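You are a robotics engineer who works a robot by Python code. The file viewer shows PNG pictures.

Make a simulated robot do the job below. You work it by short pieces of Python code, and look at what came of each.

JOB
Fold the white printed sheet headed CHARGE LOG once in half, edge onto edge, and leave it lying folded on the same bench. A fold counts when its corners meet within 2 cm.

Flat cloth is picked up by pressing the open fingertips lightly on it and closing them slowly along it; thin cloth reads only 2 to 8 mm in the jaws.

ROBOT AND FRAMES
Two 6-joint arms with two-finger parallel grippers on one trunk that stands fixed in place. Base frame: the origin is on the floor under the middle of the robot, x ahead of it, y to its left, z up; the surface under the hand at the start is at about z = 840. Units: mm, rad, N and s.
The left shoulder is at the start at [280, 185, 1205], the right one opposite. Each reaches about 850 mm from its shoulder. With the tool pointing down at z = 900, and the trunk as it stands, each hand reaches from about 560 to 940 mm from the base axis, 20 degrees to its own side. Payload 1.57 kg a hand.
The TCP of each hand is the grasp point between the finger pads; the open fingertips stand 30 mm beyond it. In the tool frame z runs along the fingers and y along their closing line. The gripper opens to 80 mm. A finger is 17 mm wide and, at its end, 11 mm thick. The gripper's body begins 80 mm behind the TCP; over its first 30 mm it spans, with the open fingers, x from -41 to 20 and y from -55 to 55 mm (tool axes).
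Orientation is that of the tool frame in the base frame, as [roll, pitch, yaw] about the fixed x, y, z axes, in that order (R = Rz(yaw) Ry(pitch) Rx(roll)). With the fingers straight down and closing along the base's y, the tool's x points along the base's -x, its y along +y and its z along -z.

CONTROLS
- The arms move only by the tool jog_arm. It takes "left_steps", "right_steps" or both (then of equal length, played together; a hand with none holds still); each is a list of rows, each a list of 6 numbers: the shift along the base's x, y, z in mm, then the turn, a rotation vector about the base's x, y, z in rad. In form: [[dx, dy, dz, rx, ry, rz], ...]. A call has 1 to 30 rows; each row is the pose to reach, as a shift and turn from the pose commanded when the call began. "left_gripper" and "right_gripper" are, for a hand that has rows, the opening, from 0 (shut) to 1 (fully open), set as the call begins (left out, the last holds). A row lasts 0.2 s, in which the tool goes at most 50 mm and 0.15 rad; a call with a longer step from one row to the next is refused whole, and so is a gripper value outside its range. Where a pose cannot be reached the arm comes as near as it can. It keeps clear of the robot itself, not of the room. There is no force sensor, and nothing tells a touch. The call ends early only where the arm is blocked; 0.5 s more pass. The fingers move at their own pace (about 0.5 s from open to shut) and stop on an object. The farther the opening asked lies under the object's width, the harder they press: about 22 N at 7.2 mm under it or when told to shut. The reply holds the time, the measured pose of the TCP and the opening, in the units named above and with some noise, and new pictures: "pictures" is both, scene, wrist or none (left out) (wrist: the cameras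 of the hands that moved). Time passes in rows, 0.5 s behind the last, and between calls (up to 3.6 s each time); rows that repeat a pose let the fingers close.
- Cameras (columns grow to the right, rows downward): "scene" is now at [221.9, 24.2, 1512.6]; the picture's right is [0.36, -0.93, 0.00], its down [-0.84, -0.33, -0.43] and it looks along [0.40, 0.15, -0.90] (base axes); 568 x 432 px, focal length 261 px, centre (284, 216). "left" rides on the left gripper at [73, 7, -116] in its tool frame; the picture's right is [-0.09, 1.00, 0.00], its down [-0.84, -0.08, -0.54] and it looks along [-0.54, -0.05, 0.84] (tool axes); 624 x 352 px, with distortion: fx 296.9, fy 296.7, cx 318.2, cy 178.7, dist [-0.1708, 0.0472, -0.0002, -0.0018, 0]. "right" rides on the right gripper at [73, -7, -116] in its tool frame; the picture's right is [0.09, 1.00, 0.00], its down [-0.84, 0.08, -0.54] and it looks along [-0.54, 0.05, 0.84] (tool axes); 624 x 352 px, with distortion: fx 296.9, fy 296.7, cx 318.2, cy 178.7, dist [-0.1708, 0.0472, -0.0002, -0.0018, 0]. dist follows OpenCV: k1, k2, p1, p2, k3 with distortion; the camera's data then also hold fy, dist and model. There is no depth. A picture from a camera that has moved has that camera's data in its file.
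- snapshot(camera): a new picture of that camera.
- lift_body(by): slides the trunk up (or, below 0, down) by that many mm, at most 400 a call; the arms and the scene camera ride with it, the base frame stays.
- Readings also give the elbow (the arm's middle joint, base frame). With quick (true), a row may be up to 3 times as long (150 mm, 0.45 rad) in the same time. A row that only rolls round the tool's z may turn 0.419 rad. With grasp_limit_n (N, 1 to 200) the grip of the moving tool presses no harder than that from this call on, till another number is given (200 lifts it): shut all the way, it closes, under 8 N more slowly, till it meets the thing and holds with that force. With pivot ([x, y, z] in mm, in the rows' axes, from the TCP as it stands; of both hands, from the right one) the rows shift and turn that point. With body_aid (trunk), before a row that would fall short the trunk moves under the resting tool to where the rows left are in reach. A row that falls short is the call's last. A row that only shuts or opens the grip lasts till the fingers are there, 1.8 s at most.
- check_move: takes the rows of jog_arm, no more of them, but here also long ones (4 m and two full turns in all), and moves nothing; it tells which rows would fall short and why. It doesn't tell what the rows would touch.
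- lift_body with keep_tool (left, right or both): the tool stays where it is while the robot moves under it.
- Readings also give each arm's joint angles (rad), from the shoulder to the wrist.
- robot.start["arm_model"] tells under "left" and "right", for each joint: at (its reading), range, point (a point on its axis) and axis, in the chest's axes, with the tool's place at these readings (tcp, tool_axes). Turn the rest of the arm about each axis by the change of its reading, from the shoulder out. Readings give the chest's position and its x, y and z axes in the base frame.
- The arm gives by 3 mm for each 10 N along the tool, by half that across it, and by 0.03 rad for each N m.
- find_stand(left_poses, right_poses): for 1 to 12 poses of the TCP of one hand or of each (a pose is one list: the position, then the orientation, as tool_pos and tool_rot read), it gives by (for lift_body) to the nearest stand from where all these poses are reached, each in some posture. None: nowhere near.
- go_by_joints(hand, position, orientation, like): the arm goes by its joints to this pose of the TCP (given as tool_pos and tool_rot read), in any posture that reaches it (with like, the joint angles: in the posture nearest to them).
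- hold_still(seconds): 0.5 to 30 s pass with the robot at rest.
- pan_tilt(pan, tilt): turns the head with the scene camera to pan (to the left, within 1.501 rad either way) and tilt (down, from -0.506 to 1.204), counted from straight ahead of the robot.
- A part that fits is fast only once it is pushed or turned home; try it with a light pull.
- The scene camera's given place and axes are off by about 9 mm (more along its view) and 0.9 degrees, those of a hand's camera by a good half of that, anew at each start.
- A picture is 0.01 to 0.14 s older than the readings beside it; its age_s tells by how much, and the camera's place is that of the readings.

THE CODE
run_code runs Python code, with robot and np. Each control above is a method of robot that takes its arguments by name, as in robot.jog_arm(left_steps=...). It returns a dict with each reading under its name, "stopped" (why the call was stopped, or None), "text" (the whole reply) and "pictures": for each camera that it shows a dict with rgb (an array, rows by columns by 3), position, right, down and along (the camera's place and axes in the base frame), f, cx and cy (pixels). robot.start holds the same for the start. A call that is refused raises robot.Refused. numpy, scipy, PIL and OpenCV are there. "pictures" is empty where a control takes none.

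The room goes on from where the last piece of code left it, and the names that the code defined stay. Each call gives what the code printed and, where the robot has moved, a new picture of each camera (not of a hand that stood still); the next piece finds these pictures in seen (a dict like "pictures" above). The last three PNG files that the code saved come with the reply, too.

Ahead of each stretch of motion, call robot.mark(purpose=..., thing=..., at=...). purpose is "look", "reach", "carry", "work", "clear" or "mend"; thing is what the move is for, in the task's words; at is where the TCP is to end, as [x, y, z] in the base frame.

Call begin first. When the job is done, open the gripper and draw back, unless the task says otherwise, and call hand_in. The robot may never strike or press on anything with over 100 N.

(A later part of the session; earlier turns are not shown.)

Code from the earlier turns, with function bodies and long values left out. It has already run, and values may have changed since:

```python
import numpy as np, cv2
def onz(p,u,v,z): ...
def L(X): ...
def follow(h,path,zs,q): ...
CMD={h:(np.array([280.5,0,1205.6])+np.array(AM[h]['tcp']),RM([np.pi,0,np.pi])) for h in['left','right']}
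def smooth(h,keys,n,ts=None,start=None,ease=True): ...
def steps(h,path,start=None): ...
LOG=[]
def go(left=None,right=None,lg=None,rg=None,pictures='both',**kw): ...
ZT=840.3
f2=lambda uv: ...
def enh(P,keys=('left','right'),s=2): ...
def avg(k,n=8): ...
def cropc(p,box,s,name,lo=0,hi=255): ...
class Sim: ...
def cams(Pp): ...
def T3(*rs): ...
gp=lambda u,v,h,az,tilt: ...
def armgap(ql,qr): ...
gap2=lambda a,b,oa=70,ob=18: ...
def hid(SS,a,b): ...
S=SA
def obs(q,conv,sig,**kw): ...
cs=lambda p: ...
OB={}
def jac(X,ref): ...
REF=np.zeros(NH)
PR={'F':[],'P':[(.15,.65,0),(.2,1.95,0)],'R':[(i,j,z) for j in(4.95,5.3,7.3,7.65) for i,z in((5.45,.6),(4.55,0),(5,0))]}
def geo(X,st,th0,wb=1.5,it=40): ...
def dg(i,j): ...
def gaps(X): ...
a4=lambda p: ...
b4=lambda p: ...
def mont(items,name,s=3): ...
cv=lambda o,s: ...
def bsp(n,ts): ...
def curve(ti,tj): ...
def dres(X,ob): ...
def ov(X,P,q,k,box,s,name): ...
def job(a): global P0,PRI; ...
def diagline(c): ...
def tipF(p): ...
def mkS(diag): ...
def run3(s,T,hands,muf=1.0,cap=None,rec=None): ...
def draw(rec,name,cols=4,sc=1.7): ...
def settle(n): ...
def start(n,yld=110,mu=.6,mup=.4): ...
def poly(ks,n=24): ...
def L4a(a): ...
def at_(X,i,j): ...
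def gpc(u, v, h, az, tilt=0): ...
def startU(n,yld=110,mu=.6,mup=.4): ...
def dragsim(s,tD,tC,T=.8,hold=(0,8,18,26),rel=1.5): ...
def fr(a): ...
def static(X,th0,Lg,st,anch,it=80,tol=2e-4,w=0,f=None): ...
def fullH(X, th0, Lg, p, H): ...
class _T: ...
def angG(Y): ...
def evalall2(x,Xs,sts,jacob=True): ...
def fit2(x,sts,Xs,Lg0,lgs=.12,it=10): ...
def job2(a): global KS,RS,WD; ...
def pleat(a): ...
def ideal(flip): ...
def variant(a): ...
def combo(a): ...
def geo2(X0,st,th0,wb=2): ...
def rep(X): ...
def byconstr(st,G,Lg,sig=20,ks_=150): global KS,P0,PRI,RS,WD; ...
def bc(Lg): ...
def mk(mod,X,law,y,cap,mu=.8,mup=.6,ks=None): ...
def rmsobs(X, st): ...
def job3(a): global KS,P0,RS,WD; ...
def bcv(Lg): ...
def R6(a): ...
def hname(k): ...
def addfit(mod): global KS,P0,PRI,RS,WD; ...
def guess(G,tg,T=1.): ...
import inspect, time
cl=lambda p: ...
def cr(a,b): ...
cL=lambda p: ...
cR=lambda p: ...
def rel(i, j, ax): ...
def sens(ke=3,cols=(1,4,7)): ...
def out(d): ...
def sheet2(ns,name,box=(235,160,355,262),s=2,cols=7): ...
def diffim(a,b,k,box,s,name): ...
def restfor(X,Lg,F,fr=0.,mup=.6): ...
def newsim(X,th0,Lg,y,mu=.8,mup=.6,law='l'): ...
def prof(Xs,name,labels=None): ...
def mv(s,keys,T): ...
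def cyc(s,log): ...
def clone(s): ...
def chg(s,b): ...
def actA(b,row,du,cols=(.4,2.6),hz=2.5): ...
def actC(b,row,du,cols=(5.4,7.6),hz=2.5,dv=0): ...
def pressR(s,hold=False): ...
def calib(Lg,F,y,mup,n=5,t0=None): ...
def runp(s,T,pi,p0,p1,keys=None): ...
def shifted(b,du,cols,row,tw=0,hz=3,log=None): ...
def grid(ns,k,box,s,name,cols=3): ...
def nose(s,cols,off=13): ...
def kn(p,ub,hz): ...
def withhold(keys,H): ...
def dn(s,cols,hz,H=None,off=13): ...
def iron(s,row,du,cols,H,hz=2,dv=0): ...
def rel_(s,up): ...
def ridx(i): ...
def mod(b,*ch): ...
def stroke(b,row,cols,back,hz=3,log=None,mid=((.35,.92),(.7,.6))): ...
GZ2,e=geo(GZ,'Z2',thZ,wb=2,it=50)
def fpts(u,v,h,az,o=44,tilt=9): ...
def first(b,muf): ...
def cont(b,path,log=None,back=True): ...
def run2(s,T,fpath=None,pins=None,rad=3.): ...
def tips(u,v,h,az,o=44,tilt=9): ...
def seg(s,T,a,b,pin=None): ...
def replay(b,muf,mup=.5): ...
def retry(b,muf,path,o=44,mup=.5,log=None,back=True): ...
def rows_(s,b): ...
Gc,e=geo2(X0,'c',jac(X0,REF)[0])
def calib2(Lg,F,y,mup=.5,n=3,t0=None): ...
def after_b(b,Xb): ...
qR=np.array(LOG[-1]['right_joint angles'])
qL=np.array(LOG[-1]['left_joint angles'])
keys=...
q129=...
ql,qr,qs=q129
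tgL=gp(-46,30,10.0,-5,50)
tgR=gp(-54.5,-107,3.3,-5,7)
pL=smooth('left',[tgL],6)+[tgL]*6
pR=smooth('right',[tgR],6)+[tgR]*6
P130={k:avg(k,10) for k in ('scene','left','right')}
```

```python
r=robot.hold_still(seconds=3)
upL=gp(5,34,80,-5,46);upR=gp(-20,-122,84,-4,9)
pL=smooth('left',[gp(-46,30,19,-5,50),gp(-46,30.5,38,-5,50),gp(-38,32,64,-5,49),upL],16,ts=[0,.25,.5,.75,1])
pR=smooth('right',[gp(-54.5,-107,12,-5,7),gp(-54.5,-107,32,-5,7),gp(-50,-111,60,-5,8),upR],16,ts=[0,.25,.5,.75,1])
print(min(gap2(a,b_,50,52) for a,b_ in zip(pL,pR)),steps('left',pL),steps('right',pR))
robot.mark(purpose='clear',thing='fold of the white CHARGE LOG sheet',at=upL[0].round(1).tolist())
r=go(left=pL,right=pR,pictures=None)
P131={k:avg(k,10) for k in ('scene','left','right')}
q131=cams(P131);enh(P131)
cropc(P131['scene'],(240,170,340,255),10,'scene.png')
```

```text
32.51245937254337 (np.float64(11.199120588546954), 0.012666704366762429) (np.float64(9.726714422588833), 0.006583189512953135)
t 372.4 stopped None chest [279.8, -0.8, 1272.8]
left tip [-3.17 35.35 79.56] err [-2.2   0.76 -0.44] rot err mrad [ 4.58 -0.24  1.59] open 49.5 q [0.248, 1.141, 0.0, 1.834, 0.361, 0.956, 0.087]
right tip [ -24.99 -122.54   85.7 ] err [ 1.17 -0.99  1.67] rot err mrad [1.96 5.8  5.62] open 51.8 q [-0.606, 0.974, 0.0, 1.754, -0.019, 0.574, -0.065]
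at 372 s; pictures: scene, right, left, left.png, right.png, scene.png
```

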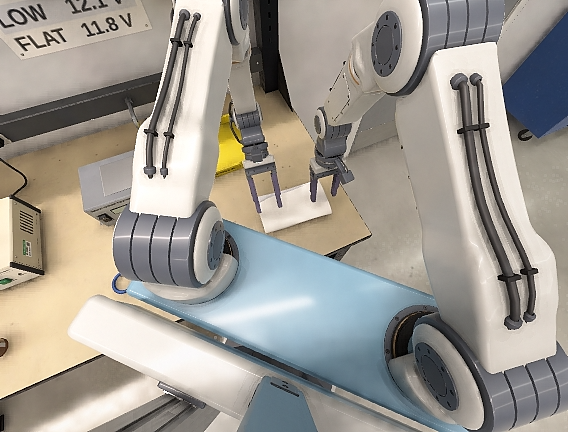

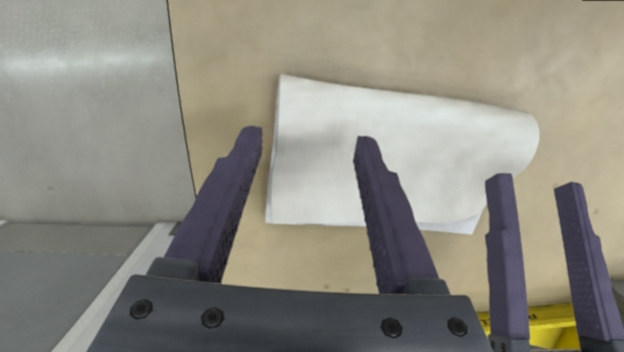

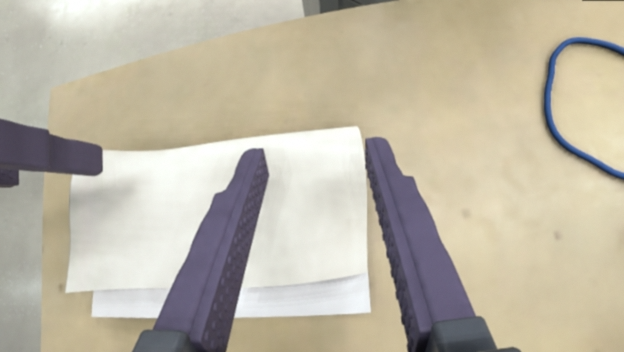

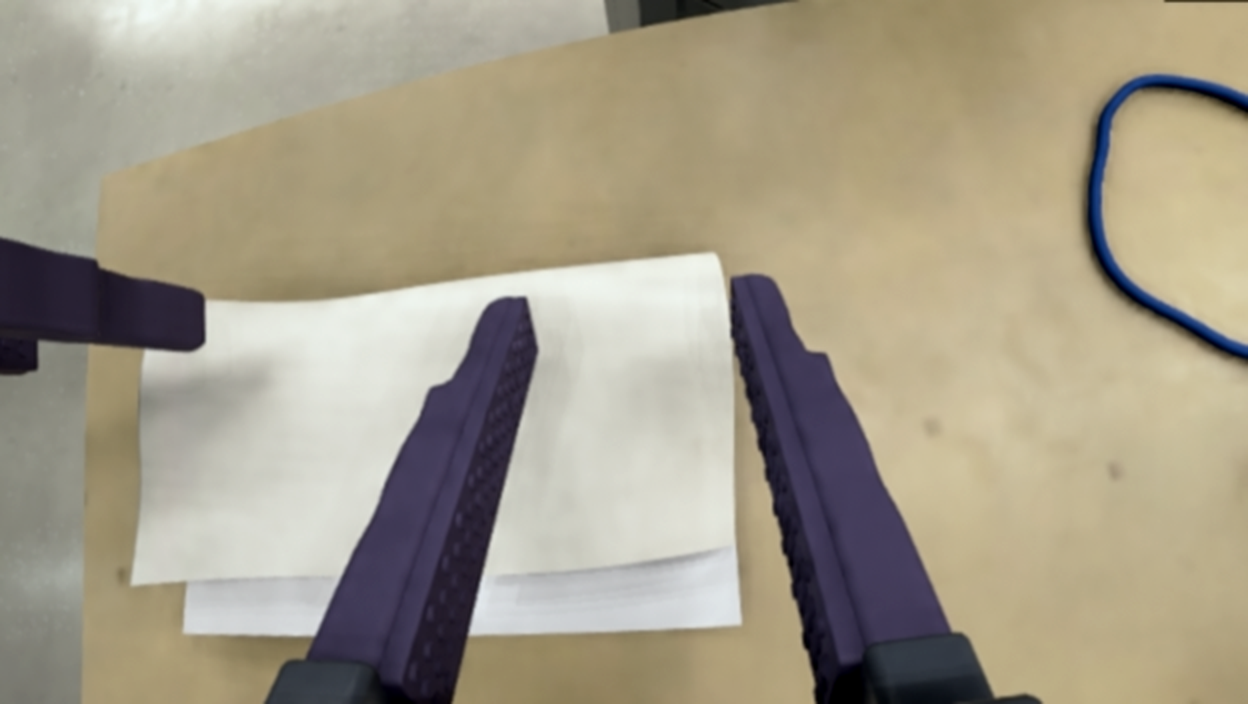

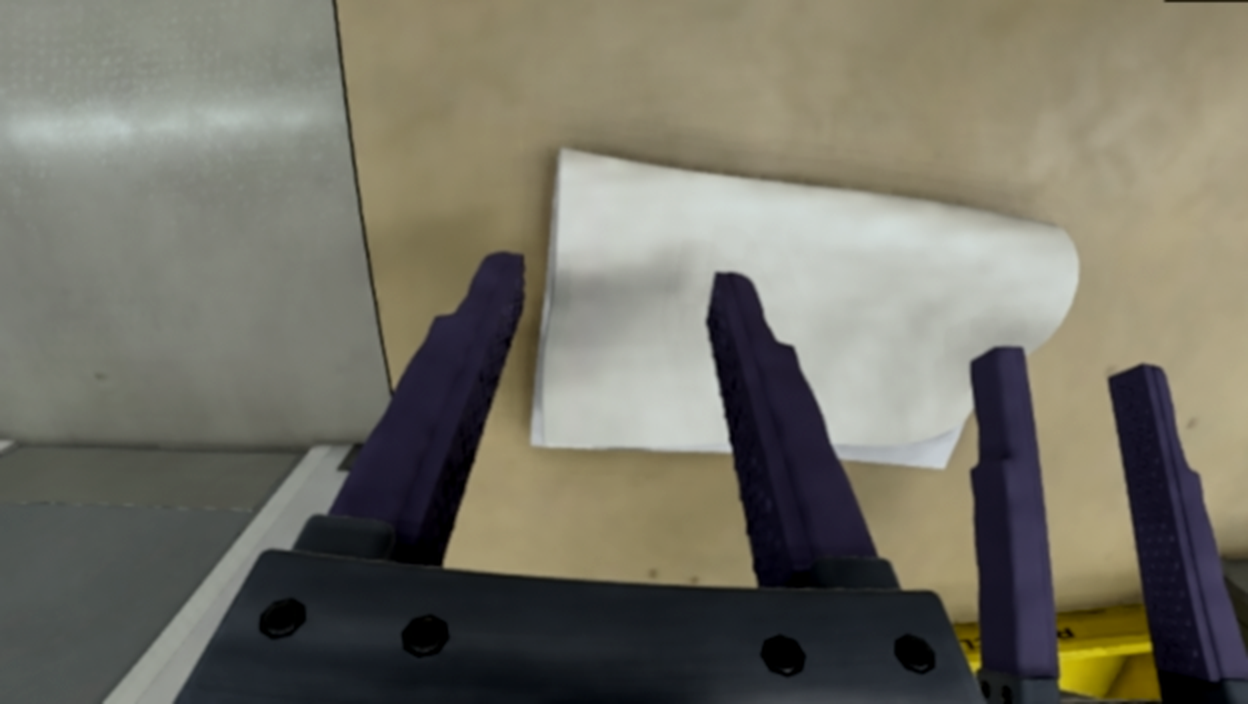

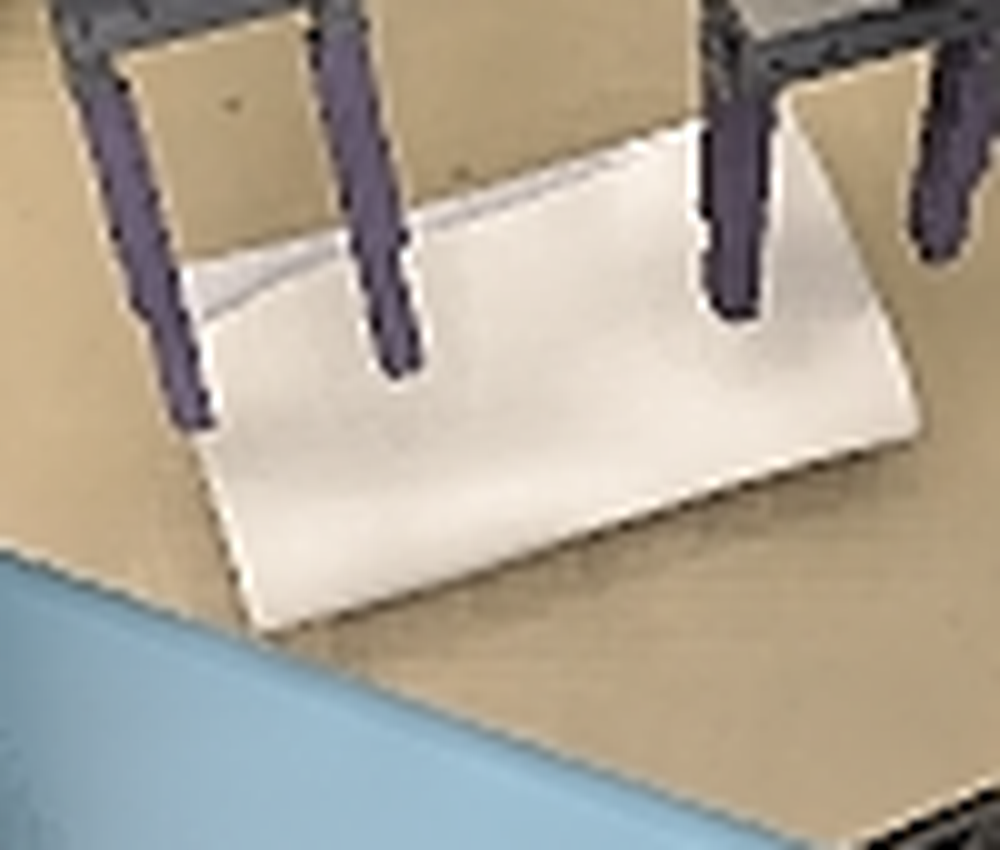

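```python
ql,qr,qs=q131
print('A',T3((qr,f2((945,468))),(ql,f2((741,625)))),'B',T3((qr,f2((531,444))),(ql,f2((184,632)))),'C',T3((qr,f2((545,447))),(ql,f2((131,585)))),'D',T3((qr,f2((962,423))),(ql,f2((736,545)))))
OB['e']=obs(ql,f2,1.2,A=(741,625),B=(184,632),C=(131,585),D=(736,545),tl=[(718,258),(727,300),(733,380),(734,470)],tr=[(143,360),(139,420),(141,490),(136,550)],tf=[(185,581),(260,578),(330,576),(500,575),(600,568),(680,556)],bf=[(250,635),(480,635),(600,631),(680,628)],si=[(220,300),(300,301),(400,288),(500,274),(600,262),(700,254)],br=[(186,600)],bl=[(738,580)])\
 +obs(qr,f2,1.3,B=(531,444),C=(545,447),A=(945,468),si=[(600,155),(700,170),(800,184),(900,196),(1000,213)],tl=[(1060,228),(1078,265),(1070,305),(1045,340)],tr=[(562,152),(558,200),(553,280),(547,350),(543,410)],br=[(548,260),(540,340),(534,410)],tf=[(620,448),(720,445),(840,445),(900,443),(940,434)],bf=[(700,452),(850,461),(900,465)],bl=[(955,445)])\
 +obs(qs,cs,2.2,tf=[(215,315),(270,283),(330,260),(450,218),(570,180),(680,130)],bf=[(200,265),(320,232),(450,198),(570,160)],si=[(300,623),(450,580),(600,532),(750,480),(880,445)],tr=[(790,105),(830,195),(875,295),(915,400)],tl=[(205,470),(230,550)])
PR['e']=[]
X0=Gc*.6+GZ2*.4
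Ge,e=geo2(X0,'e',jac(X0,REF)[0]);print(e);rep(Ge)
prof([GZ2,Gc,Ge],'m.png');ov(Ge,P131,ql,'left',(40,110,400,330),4,'left.png');ov(Ge,P131,qr,'right',(240,60,560,250),4,'right.png')
```

```text
A (array([95.1, 51.4,  0.5]), [1.0, 1.0]) B (array([  71.7, -162.7,   15. ]), [0.7, 0.7]) C (array([  50.4, -151. ,   49.8]), [1.2, 1.2]) D (array([66.9, 54.1,  0.4]), [1.7, 1.7])
0.6259568830328882
D-A [-30.   3.   8.] 31  C-B [-21.  11.  34.] 42 hmax 56
r2   -2   -5  -10  -11  -10  -11  -11  -11 |d  -9  -7  -5  -5  -7  -3   0   4 |c   3   2   3   3   3   2  -1
r3  -10  -13  -13  -12   -9   -6   -5   -8 |d -11  -4  -3  -2   1   1   0  -1 |c   6   2   1   0   0   1   2
r4    0   10   17   24   28   33   39   47 |d  11   7   7   8   7   9  10  11 |c  -5  -5  -5  -5  -5  -5  -6
r5  103  100   98   98   99  106   84   67 |d   3   5   7   8  19 -21 -14 -13 |c  -2  -4  -5  -5 -14  15  11
r6   76   57   42   30    9   10   35   55 |d -22 -15 -10 -11 -20  22  17  17 |c  16  12   8  17 -15 -11 -10
r7   30   61   49   56   82   74   65   47 |d  30 -27   0  18  10   4  -9 -14 |c -17  23   1 -10  -4  -1   9
r8   12   -1    0    2  -12  -22  -38  -32 |d -45   1  19  -9 -11 -33  -4  17 |c  -5  22  -1   3   6  18   1
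r9   -3   -4  -10  -24   -8    2    1   -5 |d   0  11 -30  12 -19  -4   8  -3 |c  -4  28  15 -13  -4  19   8
[[95, 51, 0], [67, 55, 2], [40, 58, 8], [13, 62, 14], [-15, 65, 12], [-42, 68, 6], [-38, 68, 33], [-11, 66, 36], [17, 61, 31], [37, 57, 12], [64, 55, 8]]
[[89, -2, 3], [61, 1, 8], [34, 5, 14], [7, 8, 14], [-20, 11, 7], [-48, 14, 7], [-42, 14, 34], [-17, 14, 48], [10, 11, 42], [37, 8, 36], [64, 5, 28]]
[[82, -56, 4], [55, -52, 11], [28, -49, 15], [0, -46, 13], [-26, -42, 4], [-53, -40, 9], [-42, -40, 34], [-22, -39, 54], [4, -42, 42], [30, -45, 33], [58, -47, 31]]
[[77, -109, 11], [50, -106, 15], [22, -103, 15], [-5, -99, 9], [-32, -96, 1], [-57, -93, 11], [-46, -92, 37], [-26, -93, 56], [-3, -95, 40], [25, -96, 45], [52, -97, 51]]
[[71, -162, 15], [44, -159, 14], [16, -156, 14], [-11, -153, 9], [-38, -150, 0], [-60, -147, 16], [-58, -143, 44], [-32, -147, 53], [-6, -149, 45], [22, -150, 45], [50, -151, 49]]
at 372 s; pictures: m.png, left.png, right.png
```

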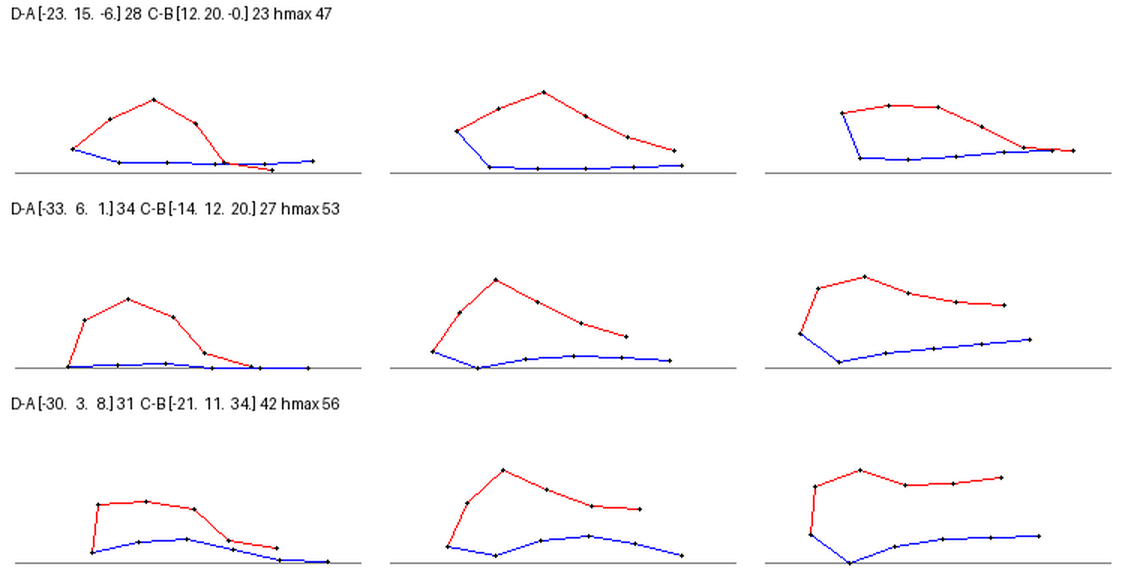

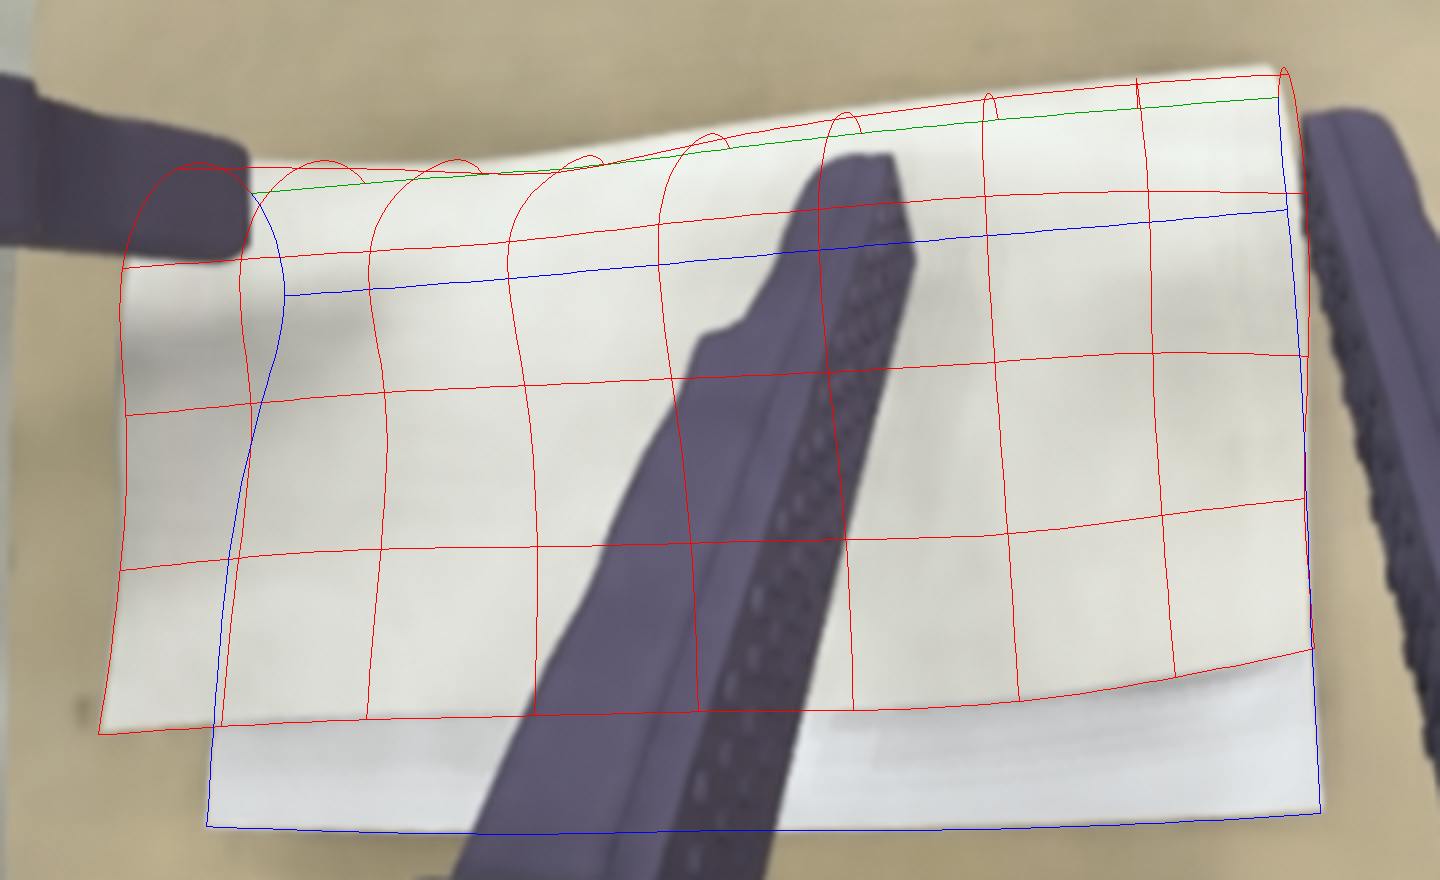

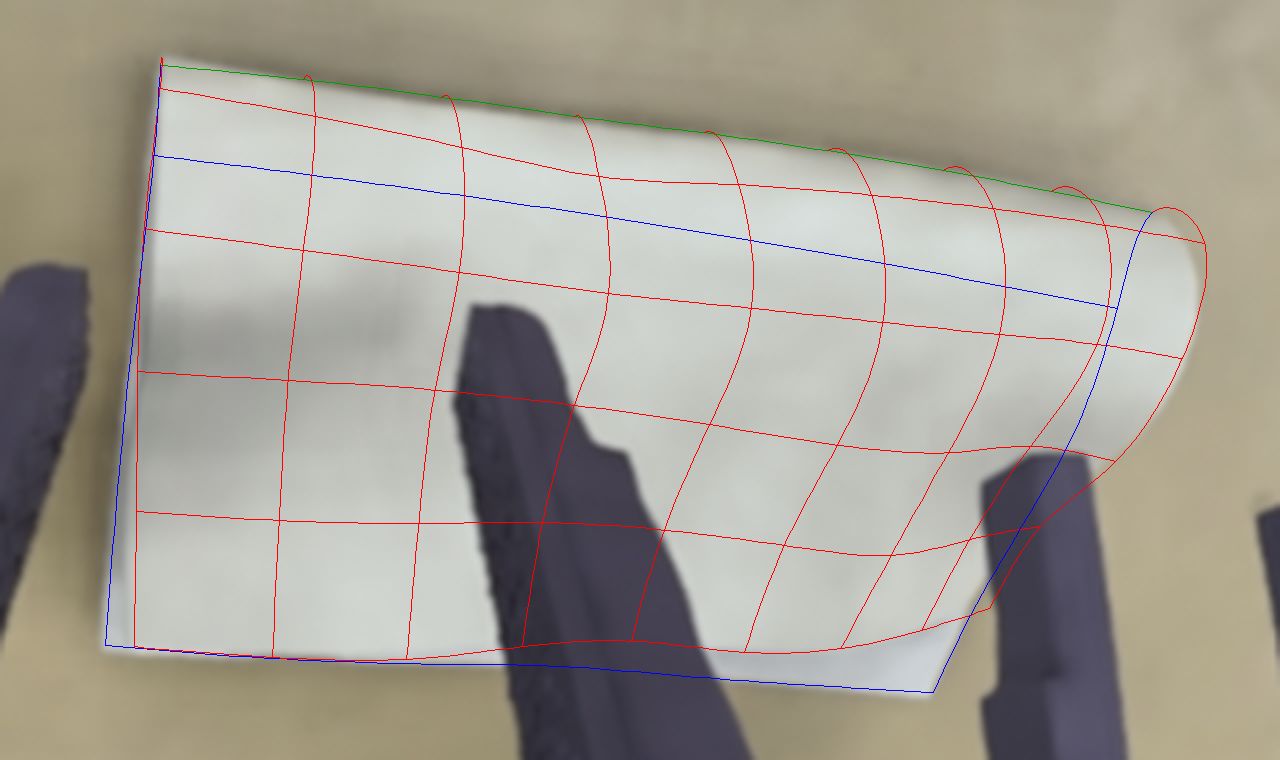

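```python
src=inspect.getsource(run2).replace("s.th0=np.clip(s.th0,th-s.yld,th+s.yld);","s.th0=np.clip(np.clip(s.th0,th-s.yld,th+s.yld),-s.cap,s.cap);");exec(src);Sim.cap=3.2
# smooth the fit's angles: the bottom half is unseen, so keep it near flat
thp=jac(Ge,REF)[0].copy()
for i in (1,2,3): thp[ridx(i)]=0
for i in range(0,3):
    for j in range(8): thp[dg(i,j)]=0
    for j in range(1,8): thp[hid(S,(i,j),(i+1,j))]=0
for i,v in ((4,35),(5,95),(6,35),(7,50)): thp[ridx(i)]=.4*thp[ridx(i)]+.6*np.radians(v)
for i in (4,5,6):
    for j in range(8): thp[dg(i,j)]*=.3
    for j in range(1,8): thp[hid(S,(i,j),(i+1,j))]*=.3
Ge2,e=geo(Ge,'e',thp,wb=2.5,it=60);print(e);rep(Ge2)
def restE(X,Lg,F):
    th,Jh,e,Je,_,_=jac(X,REF);k=9810*Lg**3*S.kw;wv=9810*S.m[0];Wt=wv*99
    f=np.zeros((99,3));f[:,2]=-wv;f[90,2]+=F*Wt*.6;f[81,2]+=F*Wt*.4;f[9,2]-=F*Wt*.6;f[18,2]-=F*Wt*.4
    low=[v for v in range(54) if X[v,2]<X[:54,2].min()+3]
    K=Jh.T@(k[:,None]*Jh)+k.mean()*9*Je.T@Je+np.eye(297)*k.mean()*1e-9
    for v in low:
        K[v*3+2,v*3+2]+=wv*5;K[v*3,v*3]+=wv*.01;K[v*3+1,v*3+1]+=wv*.01
    return th-Jh@np.linalg.solve(K,f.ravel())
ME={};t=time.time();thE=jac(Ge2,REF)[0]
for Lg,F,y,cap in ((85,.2,40,125),(85,.2,62,180),(110,.3,45,120)):
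    t0=restE(Ge2,Lg,F)
    for it in range(3):
        s=newsim(Ge2,t0,Lg,y);s.cap=np.radians(cap);s.muf=1.1;s.damp=16;run2(s,.5);s.damp=10
        if it<2: t0=s.th0+.8*(thE-jac(s.X,REF)[0])
    ME[Lg,y]=s;print(Lg,y,gaps(s.X),[int(np.degrees(s.th0[ridx(i)]).mean()) for i in range(2,10)],round(time.time()-t))
prof([Ge2]+[s.X for s in ME.values()],'m.png')
```

```text
0.6353013028494204
D-A [-30.   3.   8.] 32  C-B [-21.  11.  34.] 42 hmax 55
r2   -7   -8  -10  -10   -8   -8   -8   -8 |d  -4  -4  -4  -4  -4  -2  -1   1 |c   1   2   2   2   2   1   1
r3   -9  -12  -11  -10   -8   -7   -6   -6 |d  -8  -3  -2  -1   0   1   1   0 |c   4   2   1   0   0   0   1
r4   10   18   23   27   31   34   38   44 |d   7   5   5   5   5   7   8   9 |c  -3  -4  -4  -4  -3  -4  -5
r5   96   93   93   93   95  101   85   71 |d   1   4   6   8  16 -15 -12 -10 |c  -1  -3  -4  -5 -12  11   9
r6   77   58   44   32   14   13   33   50 |d -22 -14  -9 -11 -16  17  14  14 |c  17  11   8  14 -11 -10  -9
r7   28   59   48   55   78   74   67   52 |d  32 -27  -1  18  10   5  -8 -12 |c -18  23   1 -11  -5  -2   7
r8   13   -1    1    2  -12  -23  -42  -36 |d -46   1  21 -10 -12 -36  -2  16 |c  -5  21  -1   4   7  20   0
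r9   -2   -3  -11  -26  -10    3    1   -5 |d   0  10 -33  12 -18  -5   7   0 |c  -4  28  16 -12  -6  21   7
[[95, 52, 0], [67, 55, 2], [40, 58, 8], [13, 62, 11], [-15, 65, 7], [-42, 68, 6], [-38, 68, 33], [-10, 66, 35], [17, 61, 31], [37, 57, 12], [65, 55, 8]]
[[89, -2, 2], [62, 1, 7], [34, 5, 12], [7, 8, 11], [-20, 11, 4], [-48, 14, 7], [-42, 14, 34], [-17, 14, 48], [10, 11, 42], [37, 8, 36], [64, 5, 28]]
[[83, -56, 4], [56, -52, 11], [28, -49, 13], [0, -46, 10], [-26, -42, 2], [-53, -40, 9], [-42, -40, 35], [-21, -39, 54], [4, -42, 42], [30, -45, 33], [58, -48, 32]]
[[77, -109, 11], [50, -106, 14], [22, -102, 14], [-5, -99, 8], [-32, -96, 0], [-58, -93, 11], [-46, -92, 37], [-26, -93, 55], [-3, -95, 39], [24, -96, 45], [52, -97, 52]]
[[71, -162, 15], [44, -159, 15], [16, -156, 13], [-11, -153, 8], [-38, -150, 0], [-61, -147, 16], [-57, -144, 43], [-31, -147, 54], [-5, -149, 44], [22, -150, 45], [50, -151, 50]]
85 40 D-A [-31.   3.   2.] 31  C-B [-20.  12.  34.] 41 hmax 54 [-11, -10, 29, 85, 39, 57, -11, -5] 3
85 62 D-A [-31.   3.   2.] 31  C-B [-20.  12.  34.] 41 hmax 54 [-11, -10, 29, 85, 39, 57, -11, -5] 8
110 45 D-A [-31.   3.   2.] 31  C-B [-20.  12.  33.] 40 hmax 55 [-9, -8, 30, 91, 43, 59, -11, -5] 13
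at 372 s; pictures: m.png
```

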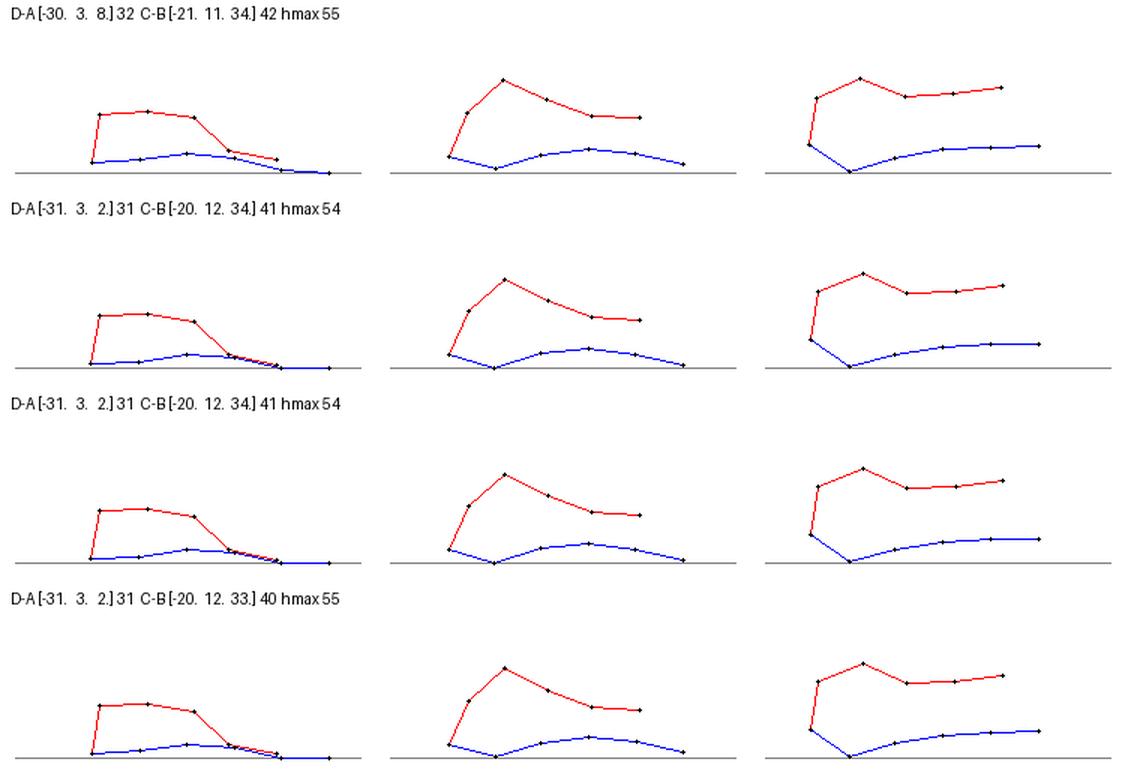

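```python
def tipsL(u,v,h,az,o=50,tilt=45):
    T,R=gp(u,v,h,az,tilt)
    g=[[x,sg*(o/2+5.5),z] for sg in(-1,1) for x,z in((-5.5,27),(0,27),(5.5,27),(-5.5,19),(-5.5,10),(-5.5,0))]
    return np.array([L(T+R@np.array(p)) for p in g])
print(np.round(tipsL(0,0,7.4,0)[:6],1))
def play(s,path,f=tipsL,T=.25,hold=None,pin=None,log=None):
    for a,c in zip(path,path[1:]):
        A,B=f(*a),f(*c)
        if hold is not None: A=np.vstack([A,hold]);B=np.vstack([B,hold])
        run2(s,T,lambda x:A+(B-A)*x,None if pin is None else (lambda x:pin))
        if log is not None: log.append(s.X.copy())
    return s
t=time.time();Xs=[];lb=[]
for nm,u0,u1,o,v in (('r7+8',-14,-6,50,27),('r7+20',-14,6,50,27),('r7+35',-14,21,50,27),('r6.5+30',-27,3,50,27),('r7.5+15',0,15,50,27),('r7+20n',-12,8,20,42)):
  for key in ((85,40),(85,62)):
    b=ME[key];s=clone(b);play(s,[(u0,v,58,-6,o),(u0+.2*(u1-u0),v,36,-6,o),(u0+.7*(u1-u0),v,20,-6,o),(u1,v,10,-6,o)]);Xp=s.X.copy()
    play(s,[(u1,v,10,-6,o),(u1-2,v,28,-6,o),(u1-4,v,65,-6,o)]);run2(s,.3)
    print(nm,key,gaps(Xp),'|',gaps(s.X),round(time.time()-t));print('     ',rows_(s,b))
    if key==(85,40): Xs+=[Xp];lb+=[nm]
prof(Xs,'m.png',lb)
```

```text
[[  0.  -30.5   5.6]
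 [ -3.9 -30.5   9.5]
 [ -7.8 -30.5  13.4]
 [  5.7 -30.5  11.3]
 [ 12.  -30.5  17.7]
 [ 19.1 -30.5  24.7]]
r7+8 (85, 40) D-A [-21.  15.  -2.] 26  C-B [ 1. 22. 27.] 35 hmax 44 | D-A [-24.   6.  -0.] 25  C-B [-10.  14.  32.] 36 hmax 51 6
       r7 [-34, -48, -40, -10, 0, 0, 0, 0]
r7+8 (85, 62) D-A [-20.  15.  -2.] 25  C-B [ 0. 22. 28.] 36 hmax 44 | D-A [-28.   6.  -0.] 28  C-B [-13.  13.  31.] 36 hmax 53 13
       r7 [-4, -21, -15, 0, 0, 0, 0, 0]
r7+20 (85, 40) D-A [-11.  15.  -2.] 19  C-B [11. 23. 38.] 46 hmax 45 | D-A [-24.   5.  -0.] 24  C-B [-11.  13.  33.] 37 hmax 52 20
       r5 [0, 2, 5, 6, 0, 0, 0, 0] r7 [-18, -34, -29, -13, 0, 0, 0, 0]
r7+20 (85, 62) D-A [-11.  15.  -2.] 18  C-B [10. 24. 39.] 47 hmax 45 | D-A [-30.   5.  -0.] 30  C-B [-16.  13.  32.] 38 hmax 53 26
       r7 [0, -6, -2, 0, 0, 0, 0, 0]
r7+35 (85, 40) D-A [-11.  16.  -2.] 19  C-B [15. 23. 37.] 46 hmax 44 | D-A [-29.   5.  -0.] 30  C-B [-15.  13.  33.] 39 hmax 53 33
       r7 [0, -15, -8, -4, 0, 0, 0, 0]
r7+35 (85, 62) D-A [-11.  16.  -2.] 19  C-B [14. 23. 37.] 45 hmax 44 | D-A [-31.   5.  -0.] 31  C-B [-17.  13.  33.] 39 hmax 54 42
      
r6.5+30 (85, 40) D-A [-6. 17. -2.] 18  C-B [19. 26. 44.] 55 hmax 47 | D-A [-24.   5.  -0.] 24  C-B [-12.  13.  31.] 36 hmax 51 50
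       r5 [0, 6, 15, 17, 0, 0, 0, 0] r7 [-21, -33, -21, -14, -4, 0, 0, 0]
r6.5+30 (85, 62) D-A [-6. 17. -2.] 18  C-B [19. 26. 45.] 56 hmax 49 | D-A [-30.   7.   0.] 31  C-B [-14.  14.  30.] 36 hmax 53 56
      
r7.5+15 (85, 40) D-A [-20.  12.  -2.] 23  C-B [-3. 18. 23.] 29 hmax 42 | D-A [-31.   7.   0.] 32  C-B [-15.  14.  29.] 35 hmax 53 64
      
r7.5+15 (85, 62) D-A [-20.  12.  -2.] 23  C-B [-3. 18. 23.] 29 hmax 42 | D-A [-31.   7.  -0.] 32  C-B [-15.  14.  29.] 35 hmax 53 72
      
r7+20n (85, 40) D-A [-14.  13.  -2.] 19  C-B [ 6. 19. 32.] 37 hmax 45 | D-A [-25.   4.  -0.] 25  C-B [-13.  12.  33.] 38 hmax 53 80
       r7 [-30, -38, -16, 0, 0, 0, 0, 0]
r7+20n (85, 62) D-A [-15.  12.  -2.] 19  C-B [ 1. 18. 29.] 34 hmax 45 | D-A [-28.   3.   1.] 28  C-B [-17.  12.  33.] 39 hmax 54 87
       r7 [0, -11, 0, 0, 0, 0, 0, 0]
at 372 s; pictures: m.png
```

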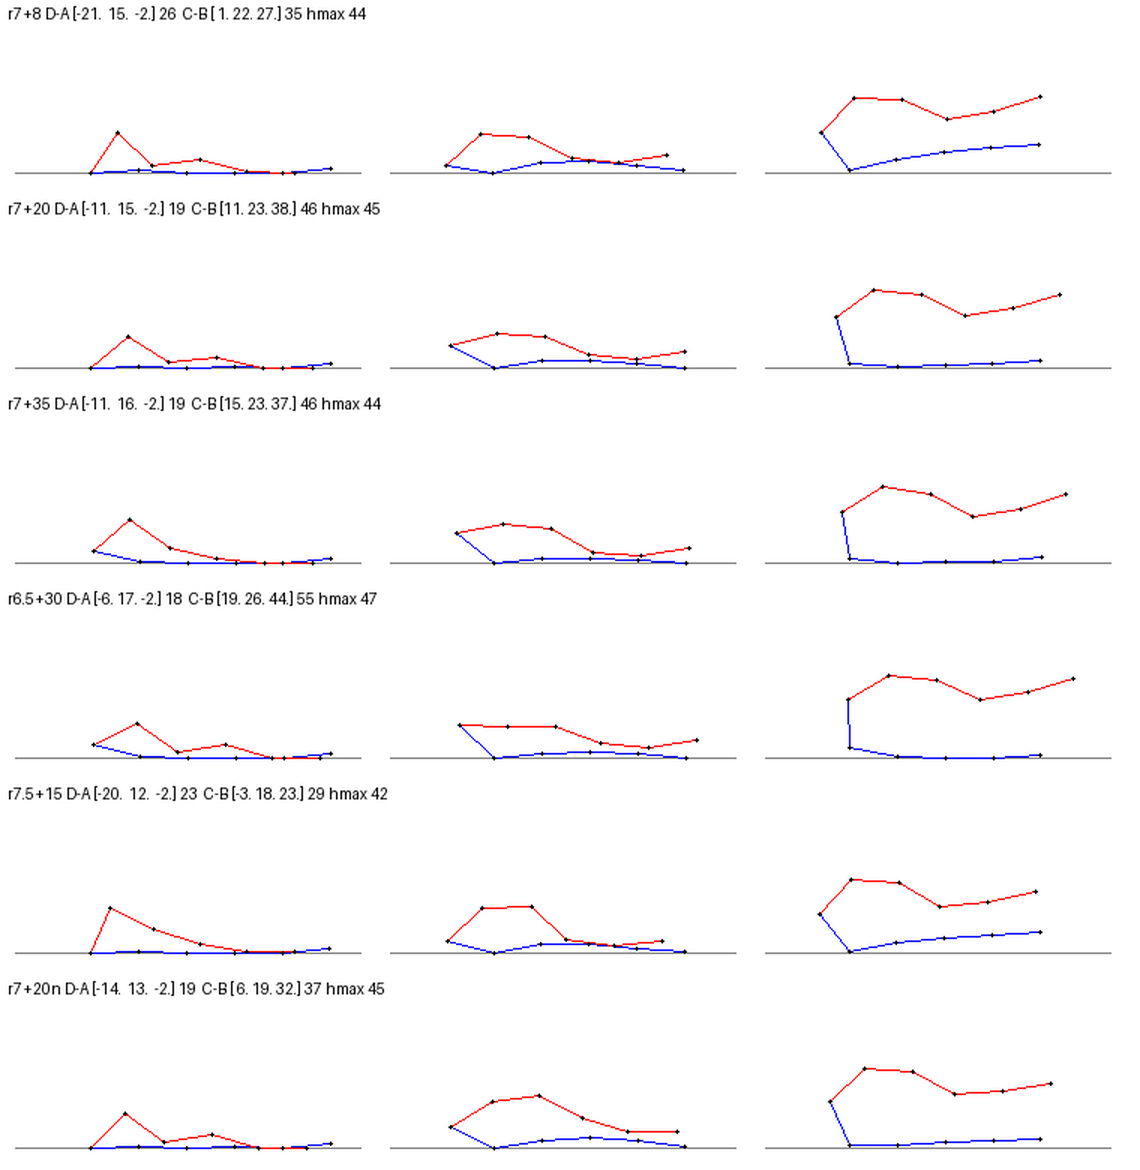

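```python
grid(['P103','P104','P105','P106','P107','P108','P109','P110','P111','P112','P113','P131'],'scene',(240,170,340,255),4.4,'scene.png',cols=4)
grid(['P103','P105','P106','P109','P110','P111','P112','P113','P114'],'left',(0,0,624,352),.9,'left.png')
grid(['P109','P110','P111','P112','P113','P114'],'right',(0,0,624,352),.9,'right.png')
```

```text
at 372 s; pictures: scene.png, left.png, right.png
```

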